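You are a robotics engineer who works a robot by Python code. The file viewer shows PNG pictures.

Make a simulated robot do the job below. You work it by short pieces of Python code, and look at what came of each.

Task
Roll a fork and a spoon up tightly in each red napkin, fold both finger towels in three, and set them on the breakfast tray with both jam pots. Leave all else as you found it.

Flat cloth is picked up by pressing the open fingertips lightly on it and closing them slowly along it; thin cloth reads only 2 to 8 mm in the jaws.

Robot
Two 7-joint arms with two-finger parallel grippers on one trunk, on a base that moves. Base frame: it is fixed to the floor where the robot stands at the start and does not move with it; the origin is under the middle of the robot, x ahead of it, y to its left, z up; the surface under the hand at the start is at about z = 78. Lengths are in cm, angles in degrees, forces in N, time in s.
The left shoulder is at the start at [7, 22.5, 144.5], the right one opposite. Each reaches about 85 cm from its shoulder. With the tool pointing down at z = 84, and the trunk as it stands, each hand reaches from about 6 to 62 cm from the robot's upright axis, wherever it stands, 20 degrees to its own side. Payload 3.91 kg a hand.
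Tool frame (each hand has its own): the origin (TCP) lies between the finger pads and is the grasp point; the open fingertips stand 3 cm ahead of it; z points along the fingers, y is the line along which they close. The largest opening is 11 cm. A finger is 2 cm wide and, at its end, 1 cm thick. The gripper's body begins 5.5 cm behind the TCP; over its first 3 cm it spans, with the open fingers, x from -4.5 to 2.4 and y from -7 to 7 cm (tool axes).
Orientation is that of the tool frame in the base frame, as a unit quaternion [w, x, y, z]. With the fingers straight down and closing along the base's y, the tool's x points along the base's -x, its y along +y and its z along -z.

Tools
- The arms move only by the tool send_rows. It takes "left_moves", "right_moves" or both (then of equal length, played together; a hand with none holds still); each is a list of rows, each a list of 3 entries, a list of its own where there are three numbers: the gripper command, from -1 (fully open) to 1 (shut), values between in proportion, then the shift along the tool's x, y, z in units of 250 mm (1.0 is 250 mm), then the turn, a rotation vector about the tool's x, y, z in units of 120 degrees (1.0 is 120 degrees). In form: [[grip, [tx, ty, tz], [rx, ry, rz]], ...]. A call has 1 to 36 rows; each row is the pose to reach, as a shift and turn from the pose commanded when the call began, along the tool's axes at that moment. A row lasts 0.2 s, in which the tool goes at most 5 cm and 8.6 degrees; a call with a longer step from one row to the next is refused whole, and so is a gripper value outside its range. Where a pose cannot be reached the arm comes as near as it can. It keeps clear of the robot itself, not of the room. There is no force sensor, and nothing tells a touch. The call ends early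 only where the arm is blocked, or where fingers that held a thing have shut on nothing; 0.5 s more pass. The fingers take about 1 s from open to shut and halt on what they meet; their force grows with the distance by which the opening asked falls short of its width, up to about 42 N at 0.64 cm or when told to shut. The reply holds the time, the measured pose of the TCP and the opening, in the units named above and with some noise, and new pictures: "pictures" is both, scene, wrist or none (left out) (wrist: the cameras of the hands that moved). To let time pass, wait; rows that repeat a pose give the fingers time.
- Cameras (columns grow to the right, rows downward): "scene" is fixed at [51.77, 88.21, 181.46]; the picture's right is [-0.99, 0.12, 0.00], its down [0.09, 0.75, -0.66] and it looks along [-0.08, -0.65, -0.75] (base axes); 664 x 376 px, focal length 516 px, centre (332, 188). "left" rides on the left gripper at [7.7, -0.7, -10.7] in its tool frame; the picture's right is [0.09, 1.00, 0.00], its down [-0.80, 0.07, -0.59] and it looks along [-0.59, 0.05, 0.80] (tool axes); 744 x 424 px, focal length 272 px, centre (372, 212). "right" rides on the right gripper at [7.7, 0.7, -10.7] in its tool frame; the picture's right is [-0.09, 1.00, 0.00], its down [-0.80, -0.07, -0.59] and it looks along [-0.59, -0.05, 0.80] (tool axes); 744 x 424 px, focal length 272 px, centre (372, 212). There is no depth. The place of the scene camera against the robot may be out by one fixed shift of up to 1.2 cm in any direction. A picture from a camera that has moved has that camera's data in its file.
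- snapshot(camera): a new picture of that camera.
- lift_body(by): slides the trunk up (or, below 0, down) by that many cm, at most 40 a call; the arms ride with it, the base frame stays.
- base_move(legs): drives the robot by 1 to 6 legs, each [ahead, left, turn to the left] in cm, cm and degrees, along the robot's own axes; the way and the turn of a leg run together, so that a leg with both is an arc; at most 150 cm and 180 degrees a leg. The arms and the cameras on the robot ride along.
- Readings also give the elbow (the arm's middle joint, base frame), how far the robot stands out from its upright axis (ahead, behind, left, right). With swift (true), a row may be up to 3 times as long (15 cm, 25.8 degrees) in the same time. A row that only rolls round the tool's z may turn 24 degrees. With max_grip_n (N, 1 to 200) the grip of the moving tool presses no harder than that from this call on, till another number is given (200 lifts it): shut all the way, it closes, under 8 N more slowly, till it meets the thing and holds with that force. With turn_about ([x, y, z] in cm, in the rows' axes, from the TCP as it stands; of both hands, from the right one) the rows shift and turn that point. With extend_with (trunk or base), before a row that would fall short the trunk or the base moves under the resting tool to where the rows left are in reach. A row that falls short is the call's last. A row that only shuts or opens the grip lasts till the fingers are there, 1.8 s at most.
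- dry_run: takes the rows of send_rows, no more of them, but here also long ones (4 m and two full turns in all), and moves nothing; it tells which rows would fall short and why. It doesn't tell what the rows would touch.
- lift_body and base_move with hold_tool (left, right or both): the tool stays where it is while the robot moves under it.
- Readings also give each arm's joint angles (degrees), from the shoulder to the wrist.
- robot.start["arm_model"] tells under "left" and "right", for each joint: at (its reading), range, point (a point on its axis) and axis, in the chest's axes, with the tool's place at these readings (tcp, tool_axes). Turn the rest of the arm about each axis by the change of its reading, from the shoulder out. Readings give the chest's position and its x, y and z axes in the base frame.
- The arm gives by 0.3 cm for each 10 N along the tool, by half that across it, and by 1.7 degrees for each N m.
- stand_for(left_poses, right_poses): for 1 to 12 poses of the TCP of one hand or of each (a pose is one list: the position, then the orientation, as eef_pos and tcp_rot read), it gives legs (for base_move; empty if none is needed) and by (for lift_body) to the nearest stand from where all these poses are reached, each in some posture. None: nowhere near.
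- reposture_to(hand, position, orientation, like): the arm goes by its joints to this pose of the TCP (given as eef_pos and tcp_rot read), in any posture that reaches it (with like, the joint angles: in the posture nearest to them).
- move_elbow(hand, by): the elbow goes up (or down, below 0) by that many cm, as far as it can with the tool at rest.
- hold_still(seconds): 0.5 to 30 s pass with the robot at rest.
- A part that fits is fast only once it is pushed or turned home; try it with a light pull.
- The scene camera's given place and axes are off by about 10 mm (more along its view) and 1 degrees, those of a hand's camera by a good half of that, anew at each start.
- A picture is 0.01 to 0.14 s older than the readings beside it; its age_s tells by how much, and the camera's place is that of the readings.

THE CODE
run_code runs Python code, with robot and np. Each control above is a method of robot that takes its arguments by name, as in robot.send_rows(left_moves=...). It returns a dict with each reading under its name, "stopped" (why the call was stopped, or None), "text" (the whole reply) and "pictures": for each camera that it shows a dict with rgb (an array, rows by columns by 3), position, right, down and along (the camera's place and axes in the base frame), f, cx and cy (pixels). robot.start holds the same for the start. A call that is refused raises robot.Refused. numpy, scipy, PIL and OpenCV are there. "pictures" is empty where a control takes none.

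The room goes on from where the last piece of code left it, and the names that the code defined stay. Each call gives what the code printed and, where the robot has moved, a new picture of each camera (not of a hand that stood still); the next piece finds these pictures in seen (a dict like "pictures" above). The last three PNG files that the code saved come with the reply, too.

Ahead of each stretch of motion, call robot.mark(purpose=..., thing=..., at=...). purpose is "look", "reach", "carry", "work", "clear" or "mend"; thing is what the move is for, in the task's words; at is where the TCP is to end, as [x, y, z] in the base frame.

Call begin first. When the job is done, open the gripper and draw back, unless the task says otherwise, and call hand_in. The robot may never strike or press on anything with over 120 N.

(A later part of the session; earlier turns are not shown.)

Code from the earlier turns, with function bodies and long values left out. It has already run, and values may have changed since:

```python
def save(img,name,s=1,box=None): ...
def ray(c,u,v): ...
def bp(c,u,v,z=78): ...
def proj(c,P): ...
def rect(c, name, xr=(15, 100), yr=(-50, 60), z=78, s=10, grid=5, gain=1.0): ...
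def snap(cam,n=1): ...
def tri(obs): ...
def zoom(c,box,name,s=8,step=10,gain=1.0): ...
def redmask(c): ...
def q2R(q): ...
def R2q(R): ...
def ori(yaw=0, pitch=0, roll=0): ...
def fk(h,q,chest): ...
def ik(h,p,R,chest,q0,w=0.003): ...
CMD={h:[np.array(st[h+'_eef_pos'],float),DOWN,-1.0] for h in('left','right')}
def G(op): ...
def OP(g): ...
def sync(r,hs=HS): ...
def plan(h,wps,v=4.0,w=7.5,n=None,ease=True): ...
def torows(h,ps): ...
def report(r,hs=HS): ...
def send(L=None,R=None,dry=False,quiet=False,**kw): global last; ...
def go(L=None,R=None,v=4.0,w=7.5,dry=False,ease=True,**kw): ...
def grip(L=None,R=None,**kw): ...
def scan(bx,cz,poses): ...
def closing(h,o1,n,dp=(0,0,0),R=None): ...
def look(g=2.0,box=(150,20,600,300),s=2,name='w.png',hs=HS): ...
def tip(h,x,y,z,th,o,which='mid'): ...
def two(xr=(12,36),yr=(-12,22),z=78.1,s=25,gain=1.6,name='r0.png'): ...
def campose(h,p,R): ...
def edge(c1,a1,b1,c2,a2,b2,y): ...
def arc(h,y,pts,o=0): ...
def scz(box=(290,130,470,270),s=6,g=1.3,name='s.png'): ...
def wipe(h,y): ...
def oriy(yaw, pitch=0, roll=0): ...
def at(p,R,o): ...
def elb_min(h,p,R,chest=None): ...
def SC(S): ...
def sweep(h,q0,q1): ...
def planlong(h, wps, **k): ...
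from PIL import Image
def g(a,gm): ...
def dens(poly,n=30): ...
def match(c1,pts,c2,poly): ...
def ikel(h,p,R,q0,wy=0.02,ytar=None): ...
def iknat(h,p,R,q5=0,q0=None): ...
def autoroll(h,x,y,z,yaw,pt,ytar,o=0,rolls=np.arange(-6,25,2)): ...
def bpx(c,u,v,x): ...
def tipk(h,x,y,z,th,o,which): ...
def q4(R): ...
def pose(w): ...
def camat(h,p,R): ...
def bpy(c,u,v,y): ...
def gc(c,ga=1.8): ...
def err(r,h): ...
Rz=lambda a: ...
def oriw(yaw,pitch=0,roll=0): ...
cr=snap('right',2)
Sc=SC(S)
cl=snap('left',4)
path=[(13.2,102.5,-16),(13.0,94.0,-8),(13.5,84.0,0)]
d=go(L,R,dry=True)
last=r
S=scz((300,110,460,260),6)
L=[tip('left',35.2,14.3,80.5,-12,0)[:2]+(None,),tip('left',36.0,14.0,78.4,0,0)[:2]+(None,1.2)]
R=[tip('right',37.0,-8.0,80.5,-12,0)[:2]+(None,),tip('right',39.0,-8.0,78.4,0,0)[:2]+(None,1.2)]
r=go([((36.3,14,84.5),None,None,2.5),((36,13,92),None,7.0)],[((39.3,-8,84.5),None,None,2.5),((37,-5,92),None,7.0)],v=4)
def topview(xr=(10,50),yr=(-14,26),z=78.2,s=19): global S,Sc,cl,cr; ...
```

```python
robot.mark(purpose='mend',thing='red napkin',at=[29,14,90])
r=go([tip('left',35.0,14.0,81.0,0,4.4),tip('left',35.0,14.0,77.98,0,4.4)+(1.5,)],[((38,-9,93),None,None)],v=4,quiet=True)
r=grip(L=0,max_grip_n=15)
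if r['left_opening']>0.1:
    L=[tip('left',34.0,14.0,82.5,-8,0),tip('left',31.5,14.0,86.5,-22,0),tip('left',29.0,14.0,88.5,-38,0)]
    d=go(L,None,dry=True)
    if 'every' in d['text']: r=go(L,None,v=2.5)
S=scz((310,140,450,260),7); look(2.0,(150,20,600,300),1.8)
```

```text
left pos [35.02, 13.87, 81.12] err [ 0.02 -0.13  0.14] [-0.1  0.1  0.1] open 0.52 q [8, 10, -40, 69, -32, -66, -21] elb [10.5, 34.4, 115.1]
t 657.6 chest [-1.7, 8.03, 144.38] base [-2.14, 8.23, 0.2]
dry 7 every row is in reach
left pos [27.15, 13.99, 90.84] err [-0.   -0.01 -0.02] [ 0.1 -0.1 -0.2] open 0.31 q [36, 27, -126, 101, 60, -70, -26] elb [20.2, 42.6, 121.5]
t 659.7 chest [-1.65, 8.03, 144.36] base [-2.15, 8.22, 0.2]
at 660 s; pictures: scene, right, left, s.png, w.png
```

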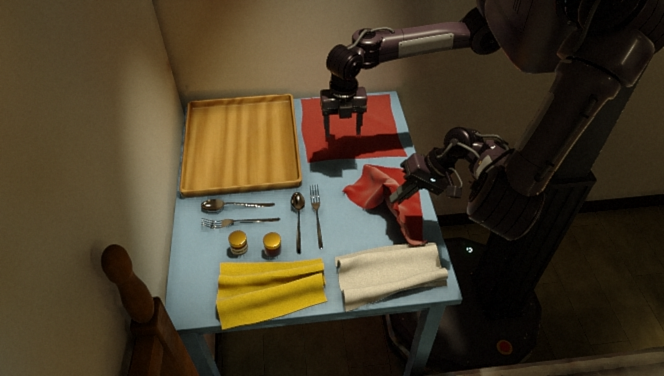

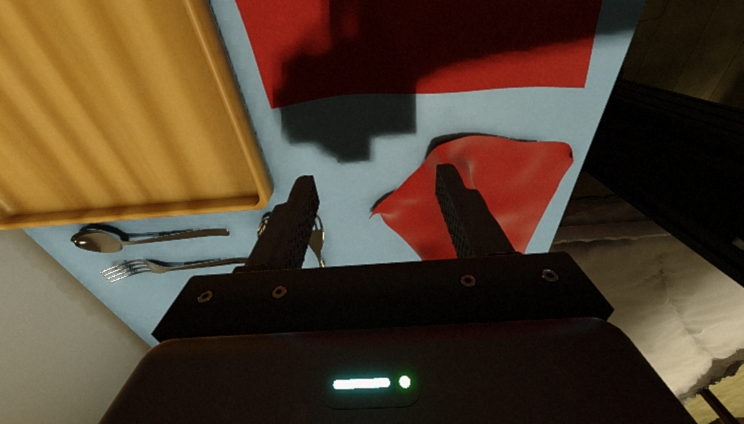

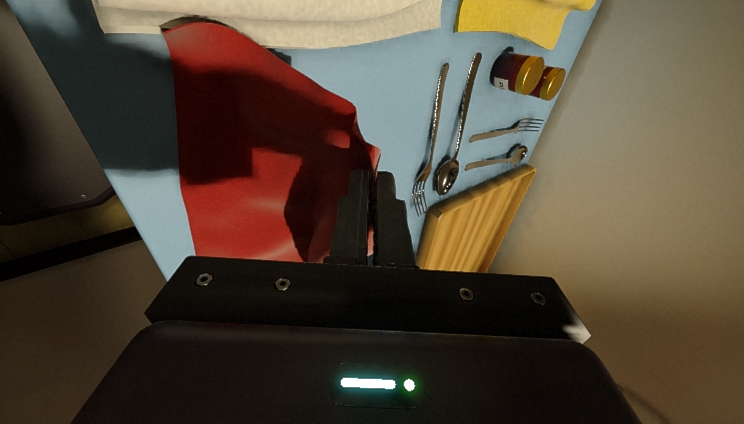

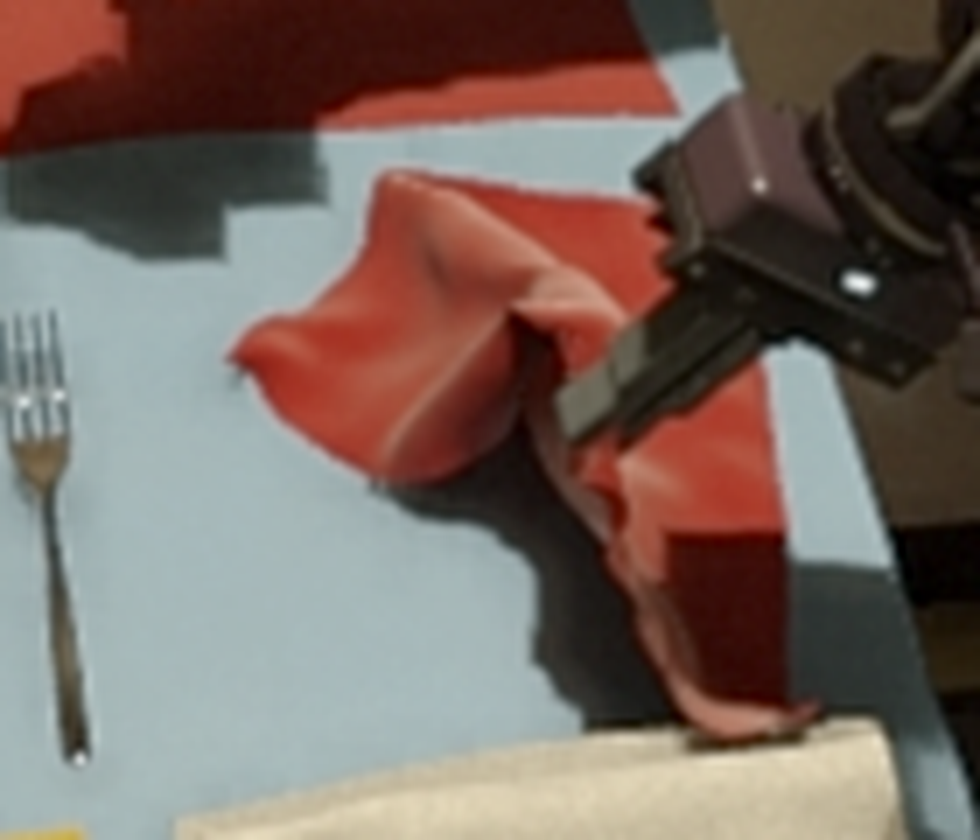

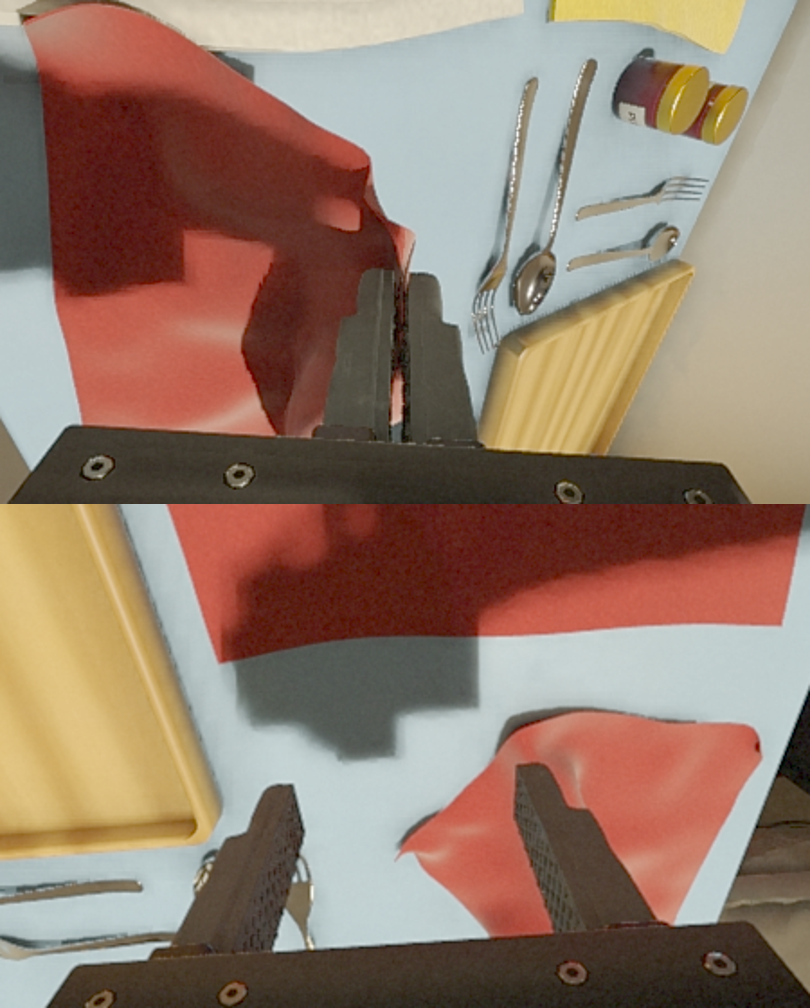

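```python
R=[((42,-2,93),ori(130,5),5.0),((42,9,90),ori(180,18),5.0)]
d=go(None,R,dry=True)
if 'every' in d['text']:
    r=go(None,R,v=4,w=8)
    cr=snap('right',3); zoom(gc(cr,2.4),(200,90,560,290),'b.png',4)
```

```text
dry 14 every row is in reach
right pos [42.04, 9.02, 89.97] err [ 0.04  0.02 -0.03] [-0.1 -0.1 -0.1] open 5.06 q [34, -11, -18, 34, -65, -81, -95] elb [23.0, -7.8, 121.2]
t 664.2 chest [-1.54, 8.17, 144.41] base [-2.14, 8.23, 0.2]
at 664 s; pictures: scene, right, b.png
```

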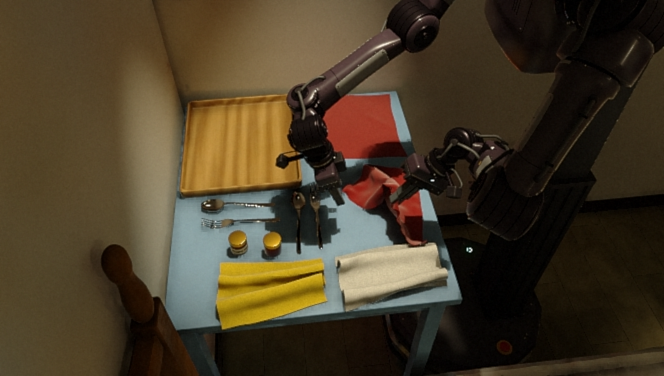

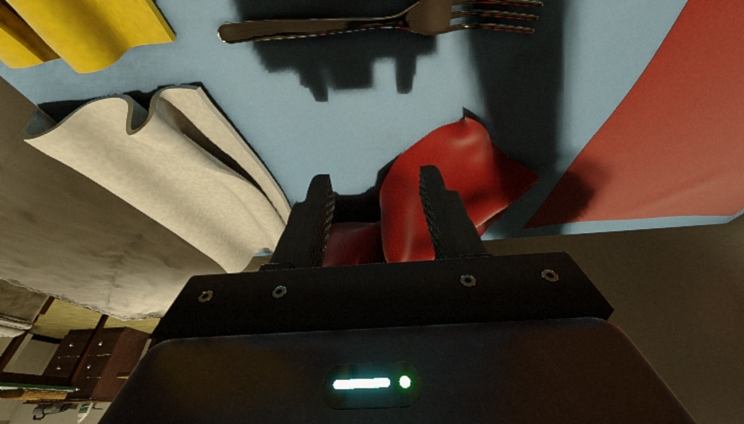

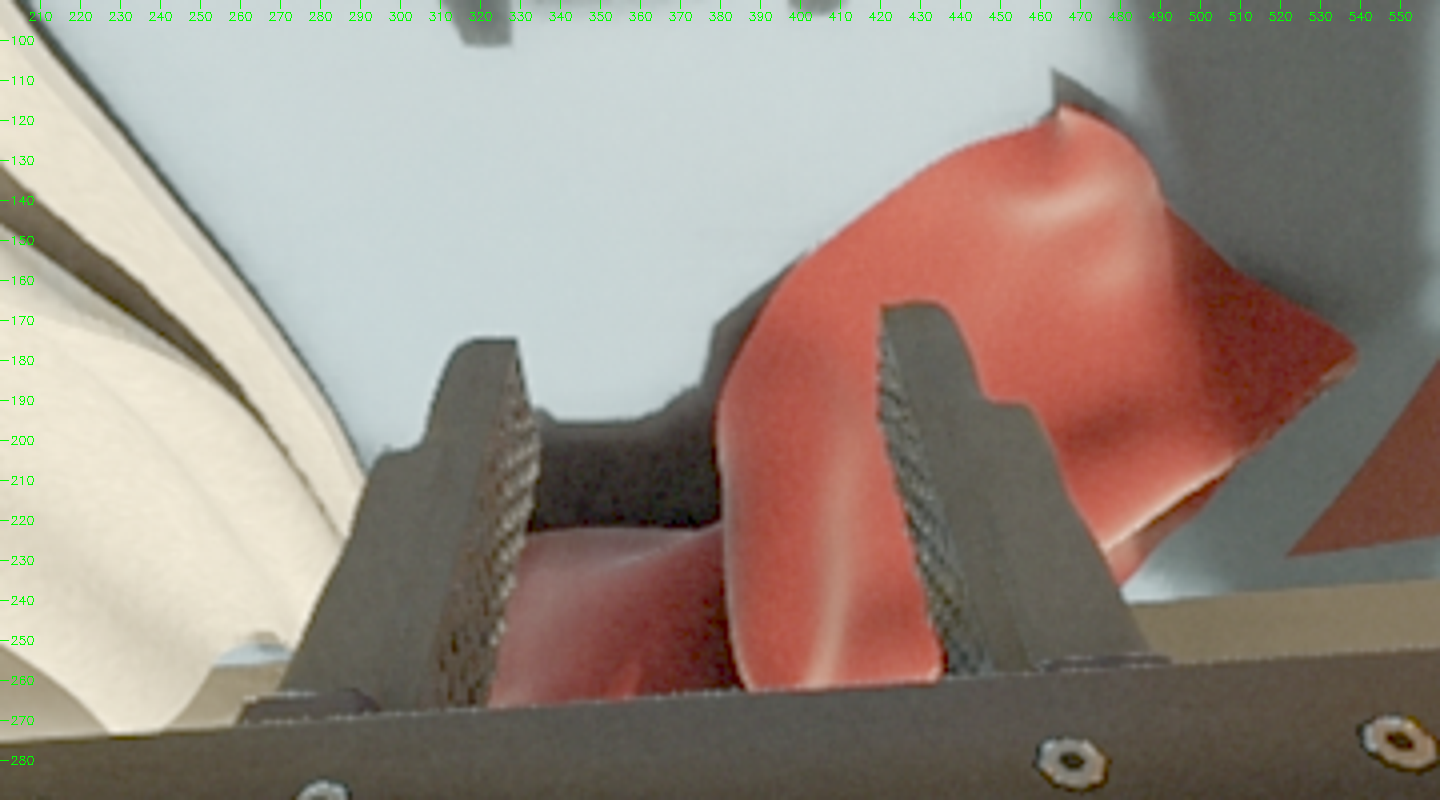

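```python
topview((10,55),(-20,30),78,16)
print(CMD)
```

```text
{'left': [array([27.15301557, 14.        , 90.86403226]), Rotation.from_matrix(array([[-1.52655666e-16,  7.88010754e-01,  6.15661475e-01],
                            [ 1.00000000e+00,  1.80411242e-16,  0.00000000e+00],
                            [-1.11022302e-16,  6.15661475e-01, -7.88010754e-01]])), 1.0], 'right': [array([42.,  9., 90.]), Rotation.from_matrix(array([[ 9.51056516e-01,  3.35927271e-16, -3.09016994e-01],
                            [ 3.22005331e-16, -1.00000000e+00, -9.60529797e-17],
                            [-3.09016994e-01, -8.15330725e-18, -9.51056516e-01]])), 0.09090909090909094]}
at 664 s; pictures: r.png, s.png
```

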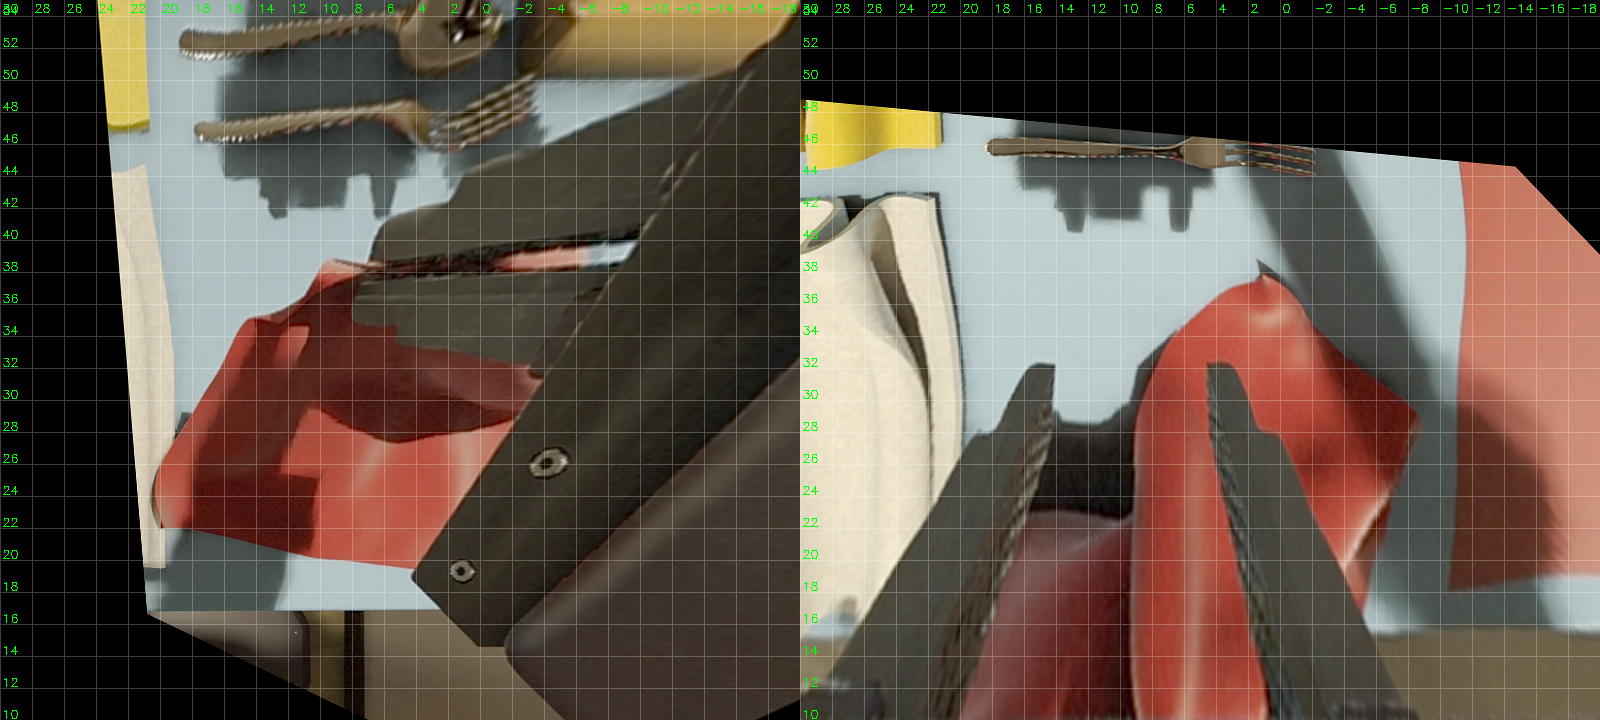

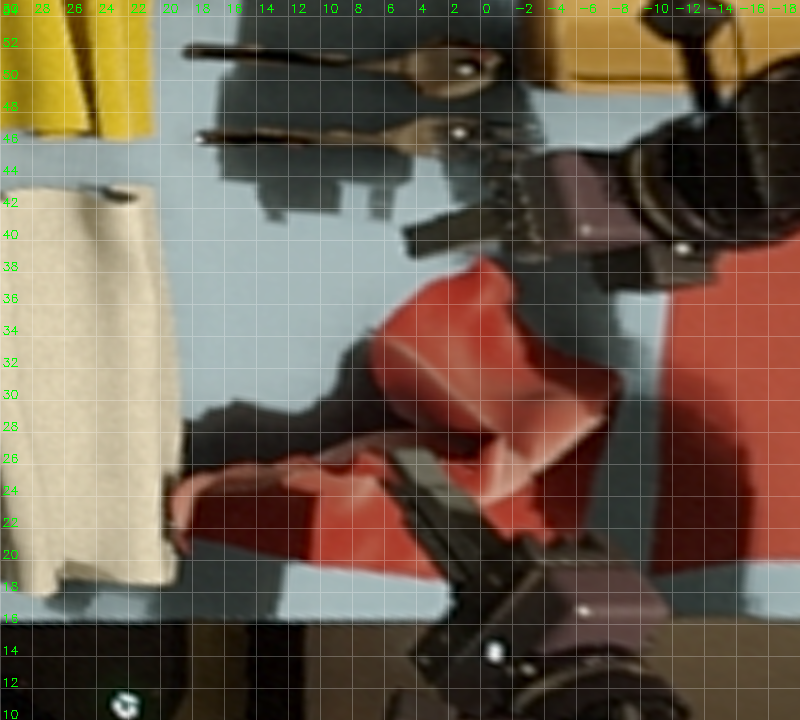

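```python
a=np.vstack([gc(cl,1.8)['rgb'],gc(cr,1.8)['rgb']])
Image.fromarray(a.astype(np.uint8)).resize((1116,1272),Image.BICUBIC).save('w.png')
scz((280,110,480,270),6,1.5)
Image.fromarray(S['rgb']).resize((1328,752)).save('S.png')
print(last['text'])
```

```text
time: 664.2
left_eef_pos: [27.16, 13.98, 90.86]
left_tcp_rot: [0.23, 0.67, 0.668, 0.229]
left_opening: 0.31
left_joint angles: [36.3, 26.5, -125.6, 101.1, 59.8, -70.5, -25.7]
left_elbow: [20.2, 42.6, 121.5]
right_eef_pos: [42.04, 9.02, 89.97]
right_tcp_rot: [0.001, 0.988, -0.001, -0.156]
right_opening: 5.06
right_joint angles: [34.1, -11.4, -18.4, 34.0, -65.1, -81.4, -94.7]
right_elbow: [23.0, -7.8, 121.2]
right joints allow a turn about the tool's z of: [10.0, -100.0]
trunk travel left (down, up): [-93.9, 0.1]
robot x, y, heading: [-2.14, 8.23, 0.2]
stands out: [58.0, 26.0, 42.0, 29.0]
chest position: [-1.54, 8.17, 144.41]
chest axes: [[1.0, 0.0038, -0.0034], [-0.0038, 1.0, -0.0008], [0.0034, 0.0008, 1.0]]
at 664 s; pictures: w.png, s.png, S.png
```

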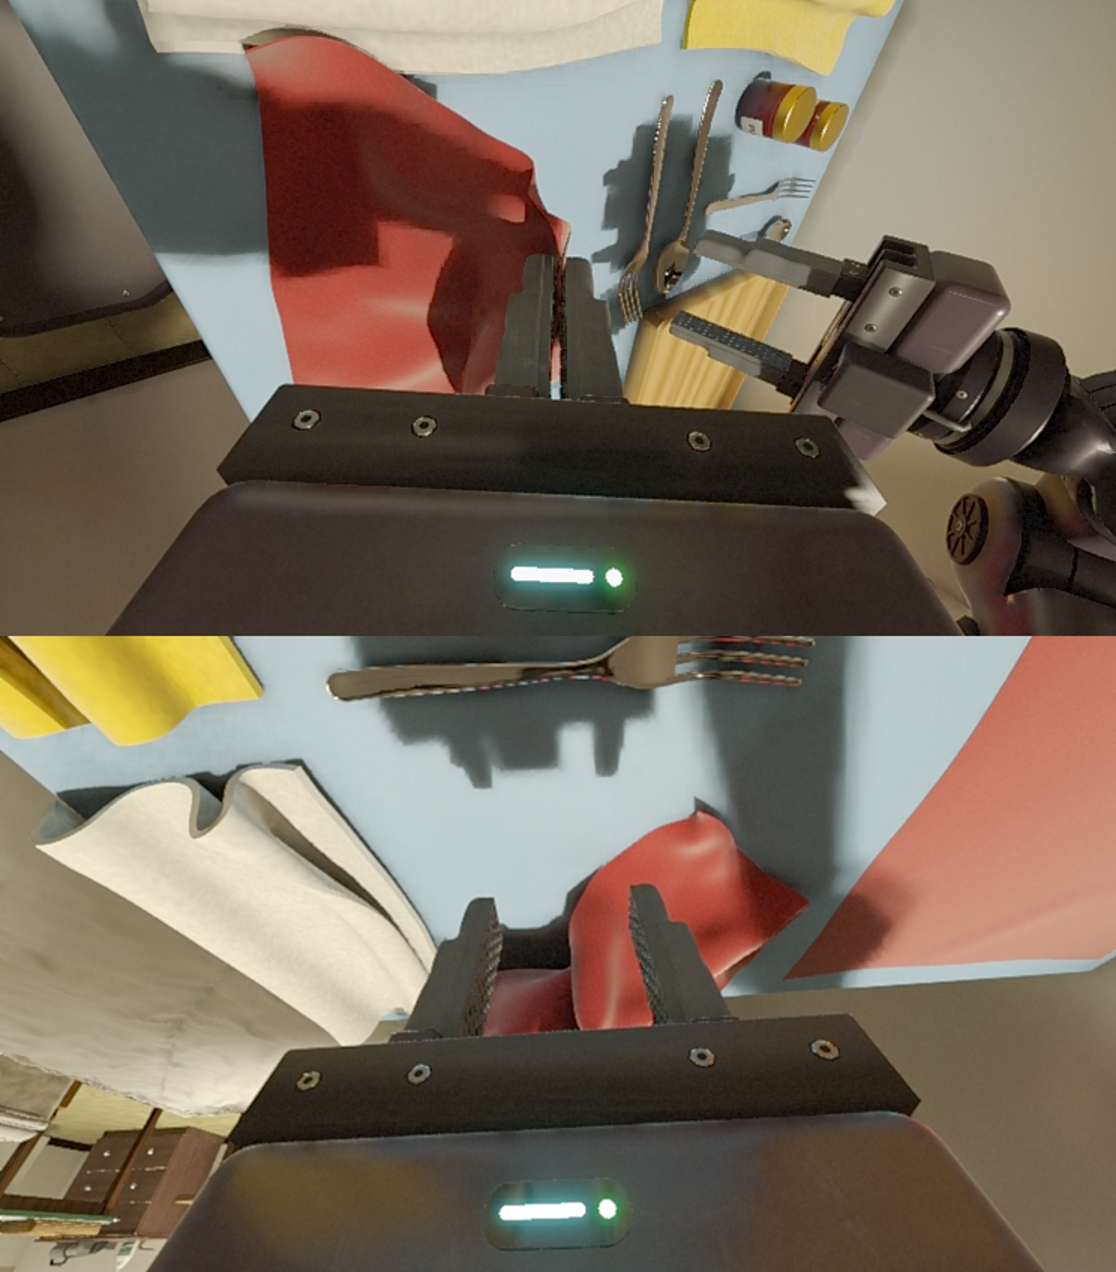

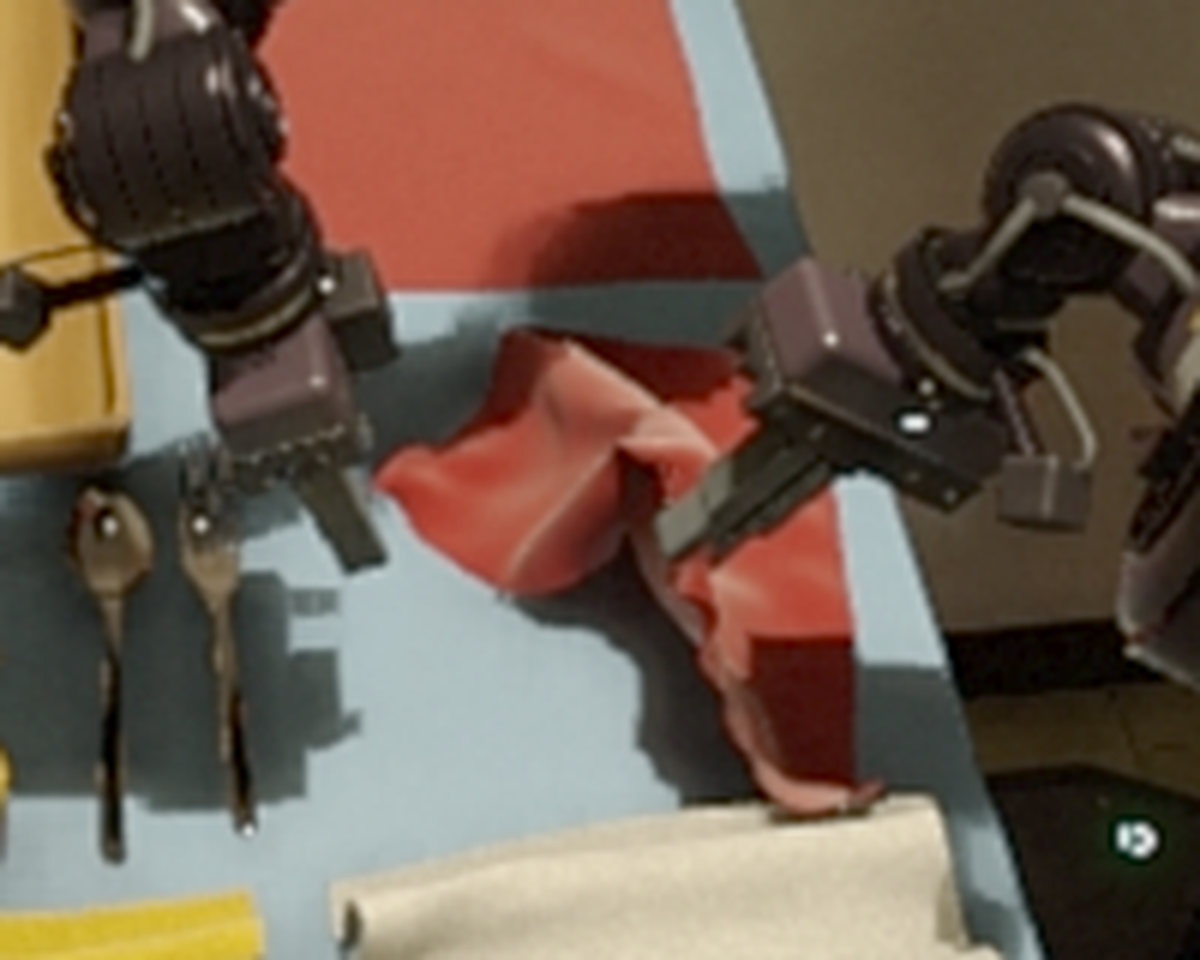

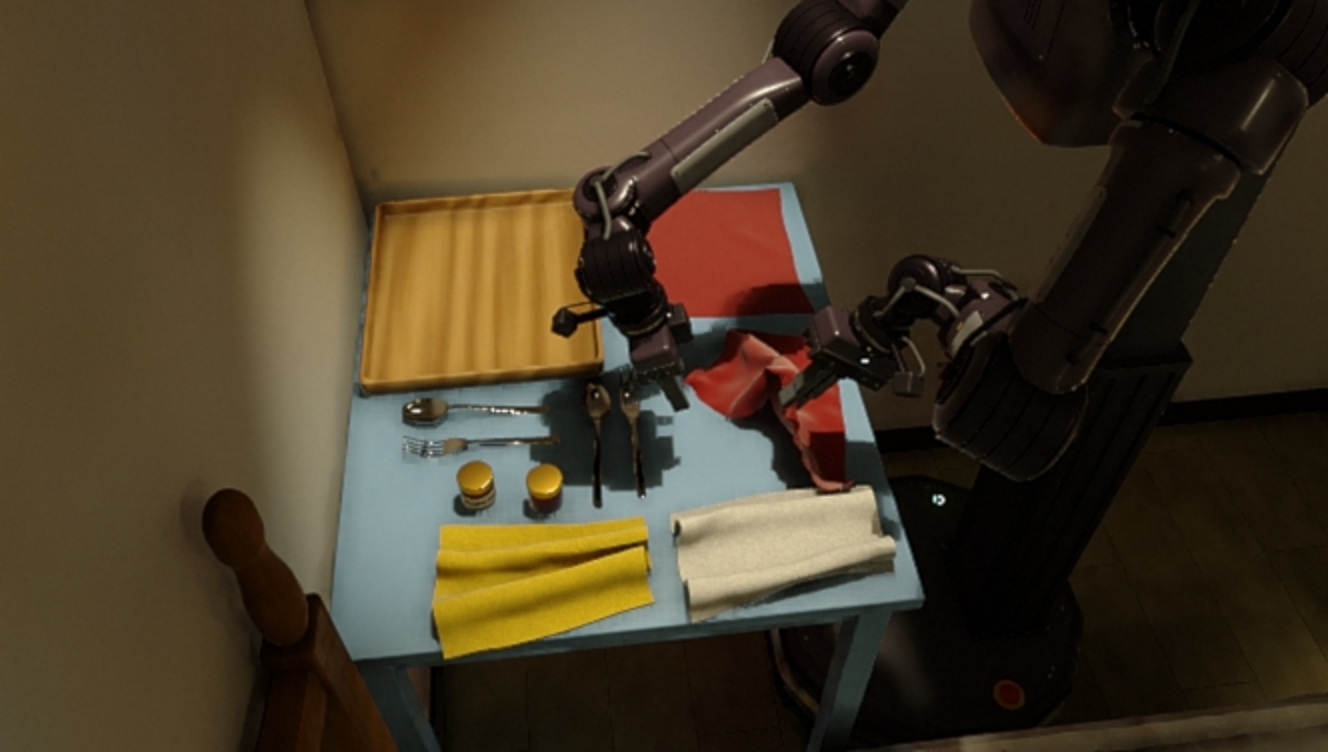

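```python
L=[tip('left',22.5,14,90,-38,0)[:2]+(None,)]
R=[((43,8,96),ori(180,22),10)]
d=go(L=L,R=R,dry=True); print(d['text'])
if 'every' in d['text']:
    robot.mark(purpose='mend',thing='red napkin',at=[21,14,92])
    r=go(L=L,R=R,v=2.5)
    look(2.0,(150,20,600,320),2.2)
    scz((280,110,480,270),5,1.5)
```

```text
dry 3 left hand would fall short: row 3 (row 3: joint 3, 5 at its end (1 is at the shoulder); short by 1.6 cm and 0.0 degrees; another posture of the arm reaches the last pose; with extend_with the robot looks for a place from which the rows are in reach)
right hand would fall short: row 3 (row 3: the arm would meet the robot's body; short by 1.1 cm and 1.0 degrees; another posture of the arm reaches the last pose; with extend_with the robot looks for a place from which the rows are in reach)
left hand would fall short: row 3 (row 3: joint 3, 5 at its end (1 is at the shoulder); short by 1.6 cm and 0.0 degrees; another posture of the arm reaches the last pose; with extend_with the robot looks for a place from which the rows are in reach)
right hand would fall short: row 3 (row 3: the arm would meet the robot's body; short by 1.1 cm and 1.0 degrees; another posture of the arm reaches the last pose; with extend_with the robot looks for a place from which the rows are in reach)
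at 664 s; pictures: scene
```

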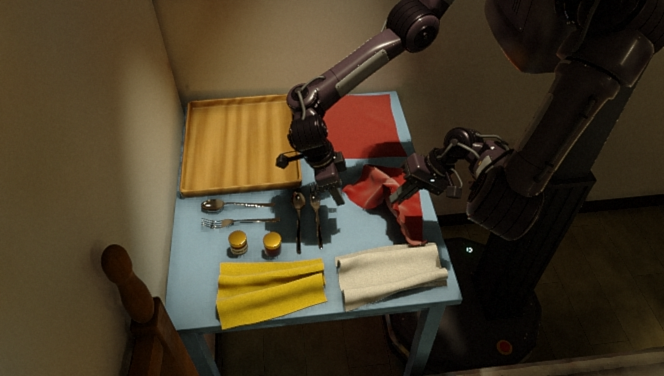

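```python
def dr(L=None,R=None,**kw):
    import io,contextlib
    with contextlib.redirect_stdout(io.StringIO()):
        d=go(L=L,R=R,dry=True,**kw)
    ok='every' in d['text']
    print('OK' if ok else d['text'].split('\n')[0][:330], '' if ok else '|| '+ ' '.join(l[:200] for l in d['text'].split('\n')[1:2] if not l.startswith(d['text'][:10])))
    return ok
for th in (-25,-10,0):
    print(th,end=' '); dr(L=[tip('left',22,14,90,th,0)[:2]+(None,)])
print('right')
dr(R=[((42,6,91),ori(135,8),6),((41,4,91),ori(90,0),6)])
dr(R=[((42,6,91),ori(225,8),6),((41,4,91),ori(270,0),6)])
```

```text
-25 OK 
-10 OK 
0 OK 
right
OK 
OK
at 664 s; pictures: scene
```

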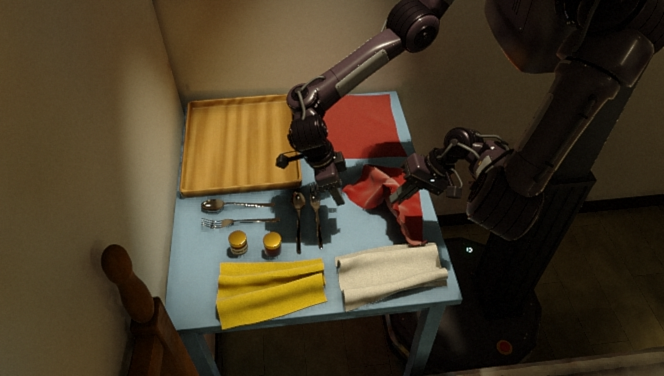

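```python
L=[tip('left',21,14,90,-25,0)[:2]+(None,)]
R=[((41,6,91),ori(135,8),6),((39,4,91),ori(90,0),6)]
if dr(L=L,R=R):
    robot.mark(purpose='mend',thing='red napkin',at=[20,14,93])
    r=go(L=L,R=R,v=2.5)
    print(r['right_elbow'],r['left_elbow'],r['left_joint angles'])
    look(2.0,(0,0,744,330),1.8)
    scz((280,110,480,270),5,1.5)
```

```text
OK 
left pos [19.73, 14.0, 92.71] err [-0.    0.   -0.01] [ 0.  -0.2 -0.2] open 0.31 q [31, 31, -122, 112, 55, -77, -27] elb [17.7, 44.8, 121.2]
right pos [38.95, 3.93, 91.07] err [-0.05 -0.07  0.07] [-0.1 -0.1 -0.2] open 5.85 q [4, 1, -25, 83, -36, -85, -29] elb [9.2, -14.3, 114.6]
t 667.6 chest [-1.67, 8.13, 144.41] base [-2.14, 8.23, 0.2]
[9.2, -14.3, 114.6] [17.7, 44.8, 121.2] [31.3, 31.4, -122.1, 112.4, 54.7, -76.6, -26.7]
at 668 s; pictures: scene, right, left, w.png, s.png
```

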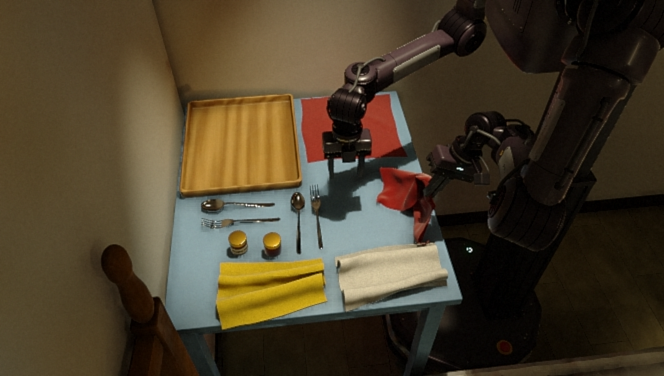

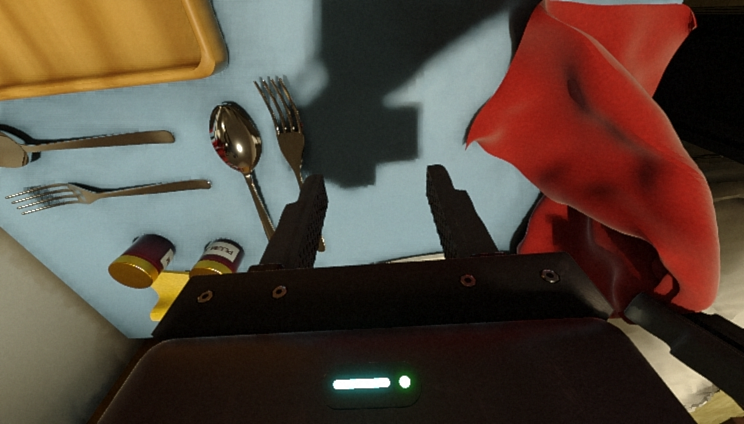

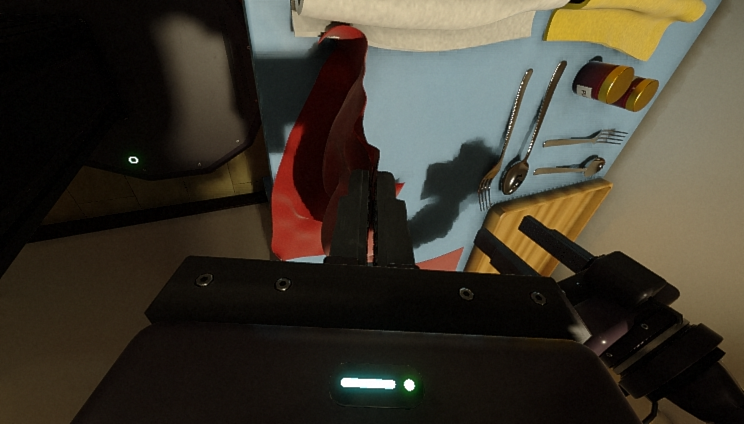

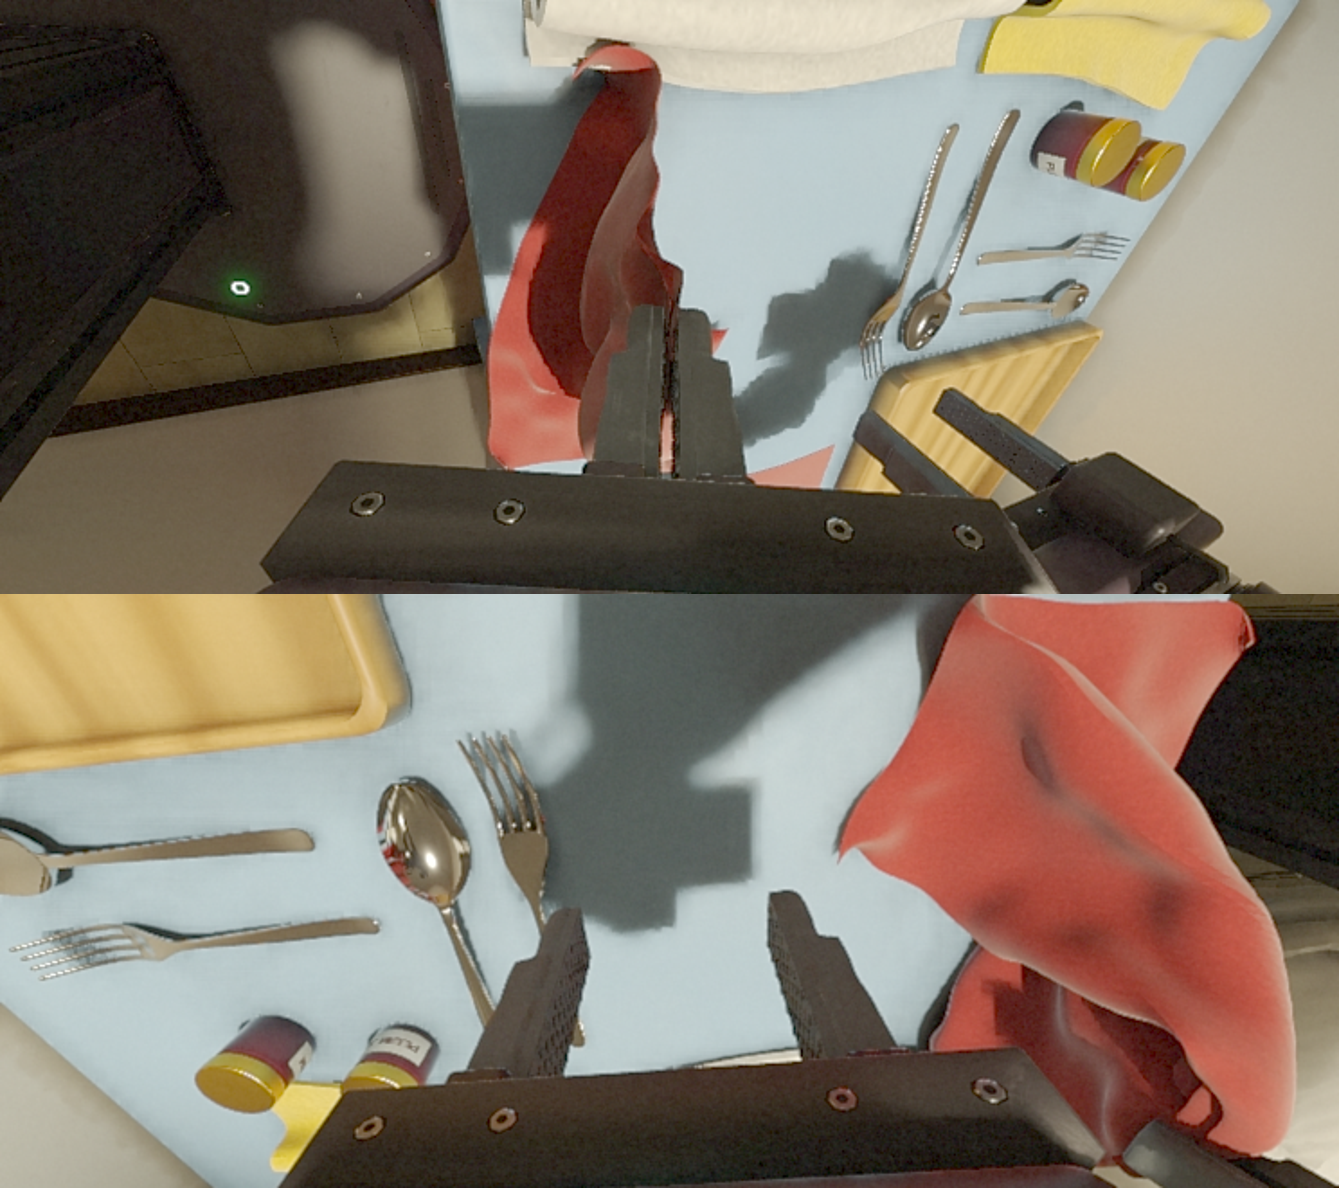

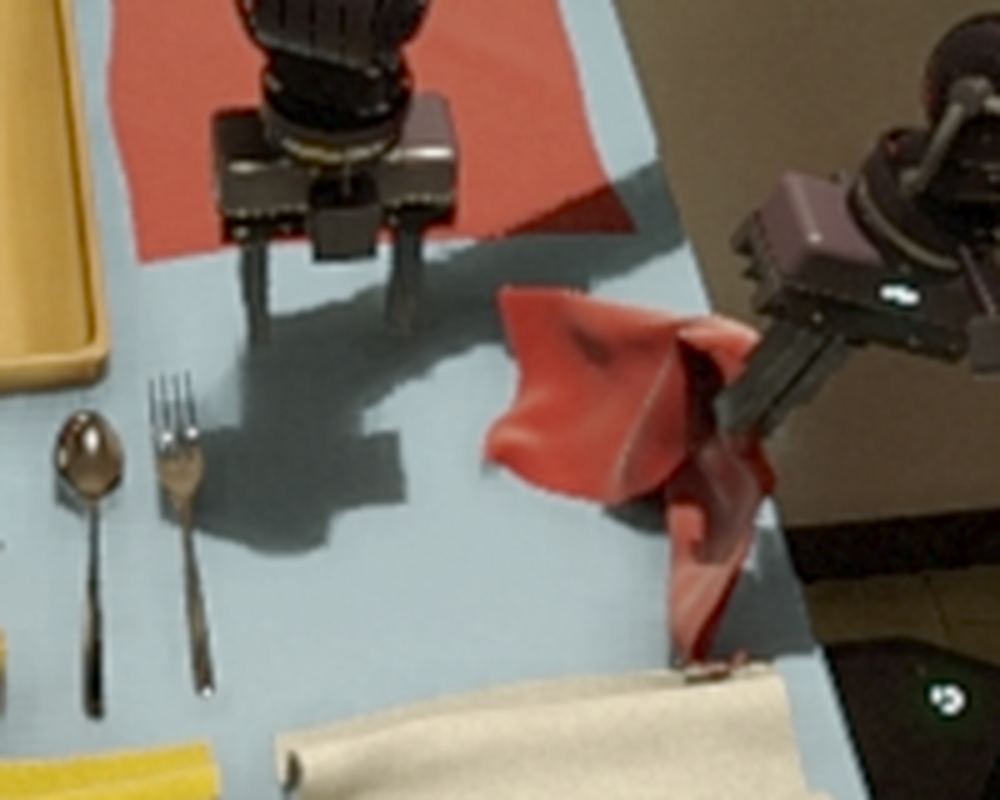

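```python
cr=snap('right',4); cl=snap('left',4); S=snap('scene',5)
a=(255*(cr['rgb']/255.0)**(1/2.4)).astype(np.uint8); save(a,'a.png',5,(500,150,744,340))
a=(255*(cl['rgb']/255.0)**(1/2.4)).astype(np.uint8); save(a,'b.png',5,(260,10,440,220))
a=(255*(S['rgb']/255.0)**(1/1.6)).astype(np.uint8); save(a,'c.png',11,(370,160,450,255))
```

```text
at 668 s; pictures: a.png, b.png, c.png
```

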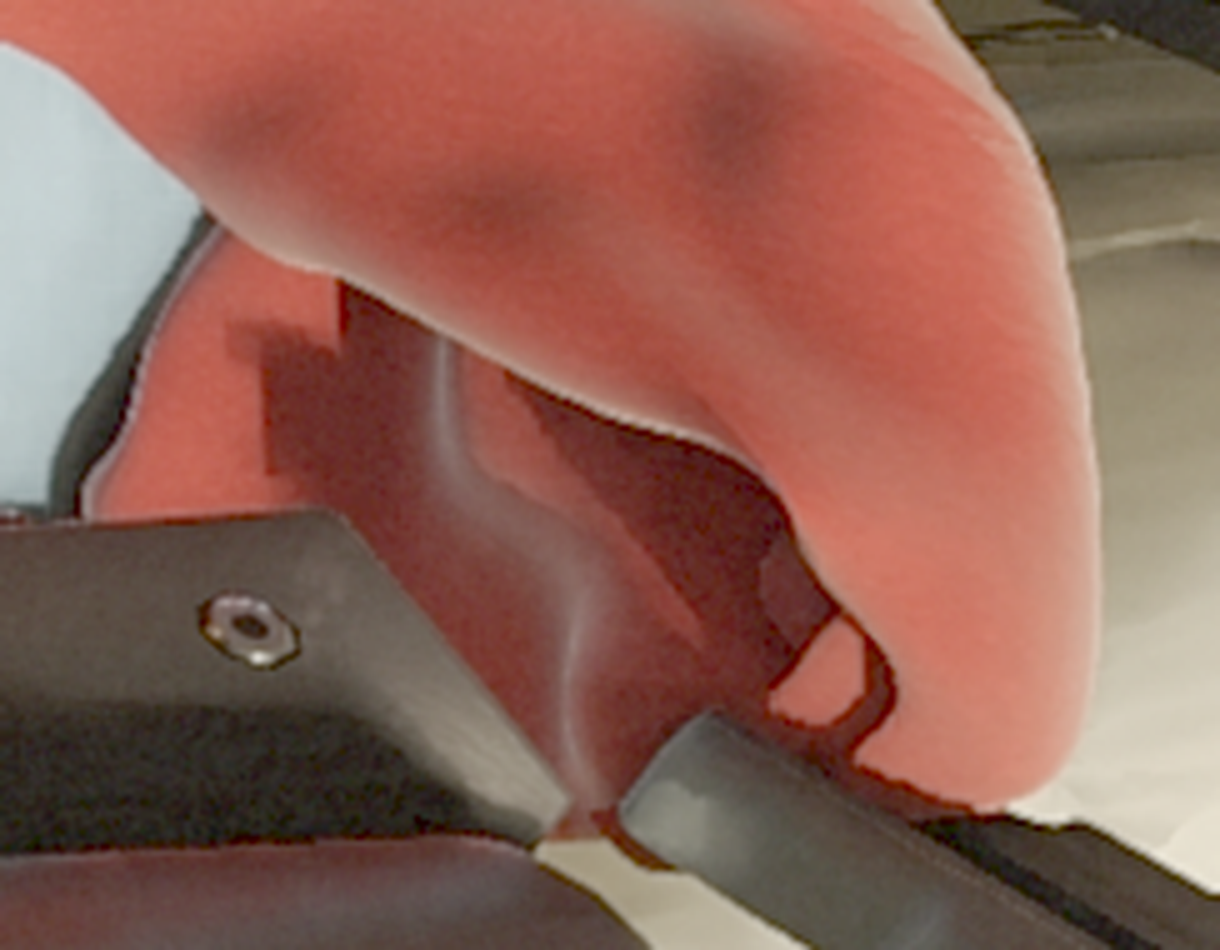

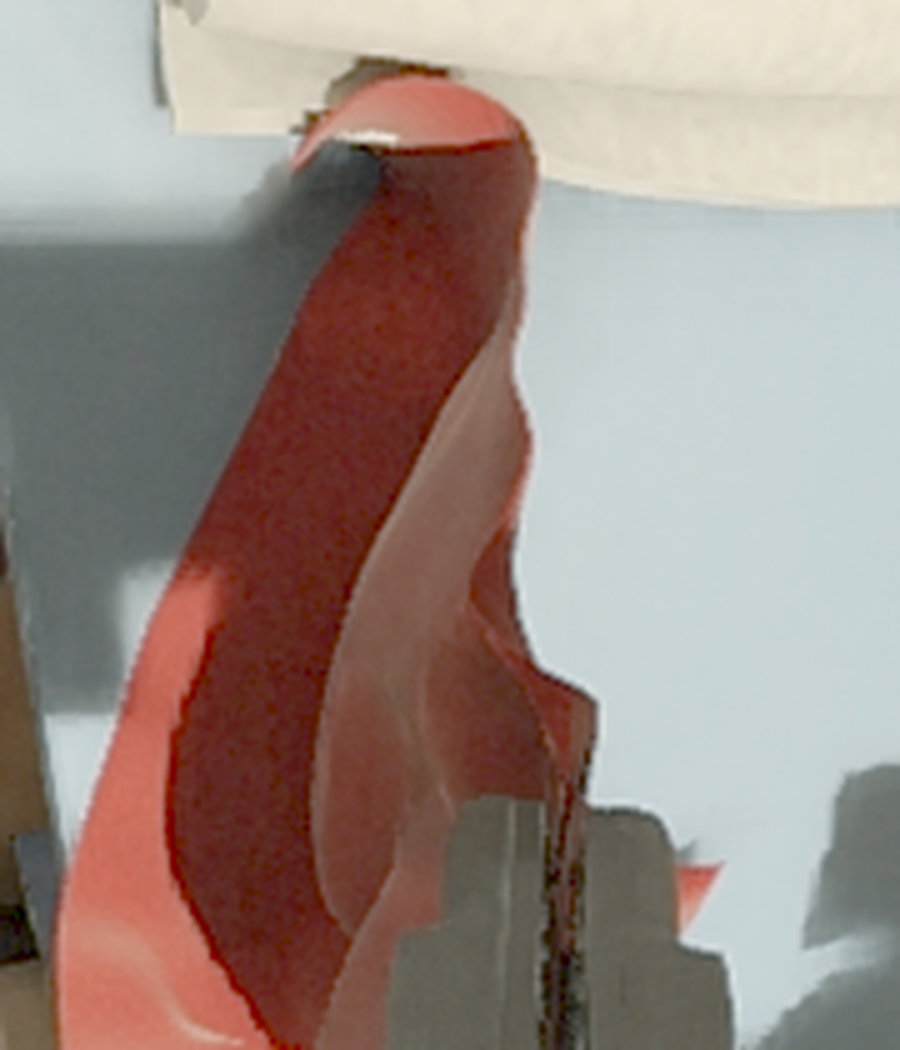

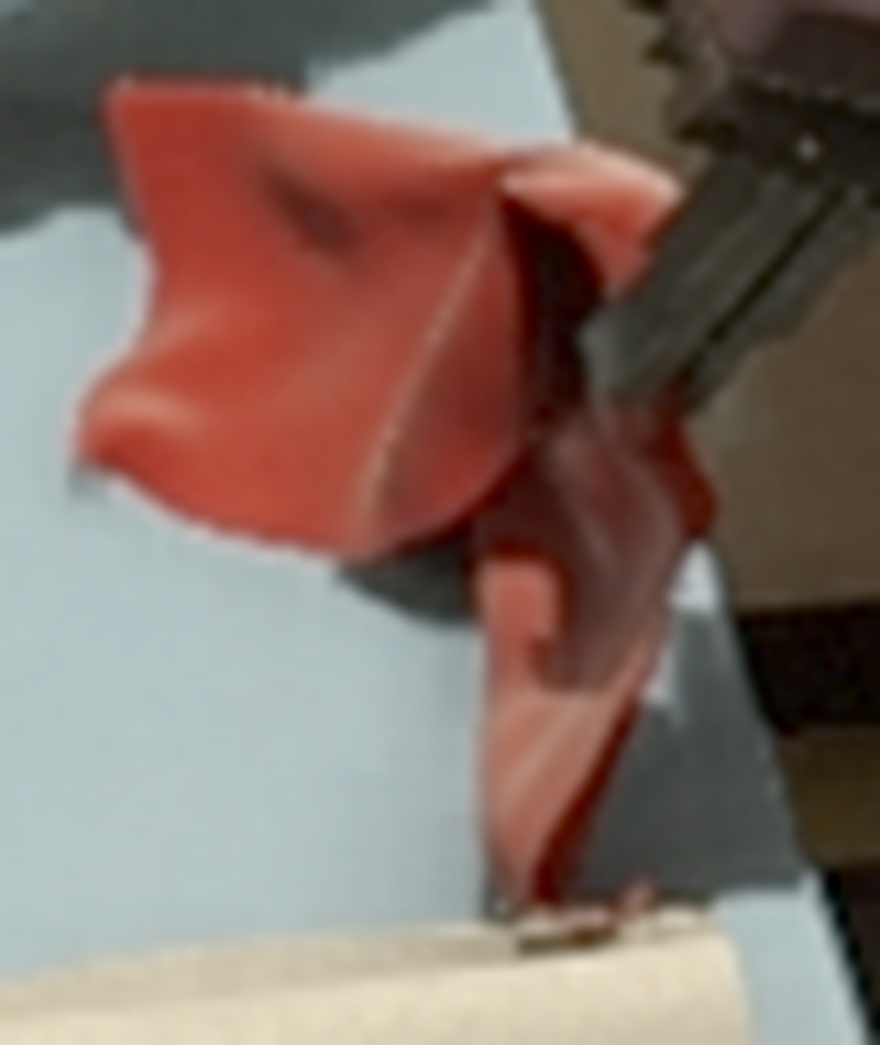

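```python
L=[tip('left',28,14,86.5,-22,0)[:2]+(None,),tip('left',34.5,13.5,80.8,-15,0)[:2]+(None,)]
R=[((36,-3,93),ori(90,0),5),((25,-4,90),ori(90,0),5)]
if dr(L=L,R=R):
    robot.mark(purpose='mend',thing='red napkin',at=[34,13.5,83.7])
    r=go(L=L,R=R,v=3)
    grip(L=4.5,quiet=True)
    L=[tip('left',35,13.5,84,-12,5),tip('left',25,15,87,0,5)]
    if dr(L=L):
        r=go(L=L,v=3)
    print(r['right_elbow'],r['left_elbow'],r['left_joint angles'])
    topview((10,50),(-14,26),78.2,19)
```

```text
OK 
left pos [33.7, 13.39, 83.73] err [-0.02 -0.11  0.03] [-0.2  0.   0.1] open 0.31 q [5, 21, -57, 85, -6, -62, -25] elb [8.5, 39.9, 116.1]
right pos [24.97, -4.08, 89.95] err [-0.03 -0.08 -0.05] [-0.2  0.  -0.2] open 5.15 q [-21, 17, -22, 107, -38, -79, -25] elb [-3.5, -22.7, 116.8]
t 670.1 chest [-1.76, 8.02, 144.41] base [-2.14, 8.23, 0.2]
OK 
left pos [24.98, 14.95, 90.03] err [-0.02 -0.05  0.03] [ 0.2  0.  -0. ] open 5.02 q [-16, 16, -33, 104, -28, -82, -26] elb [-1.4, 37.7, 115.9]
t 673.1 chest [-1.76, 8.03, 144.41] base [-2.14, 8.23, 0.2]
[-3.4, -22.6, 116.8] [-1.4, 37.7, 115.9] [-15.6, 15.8, -33.2, 104.2, -27.9, -81.6, -26.4]
at 673 s; pictures: scene, right, left, r.png, s.png
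```

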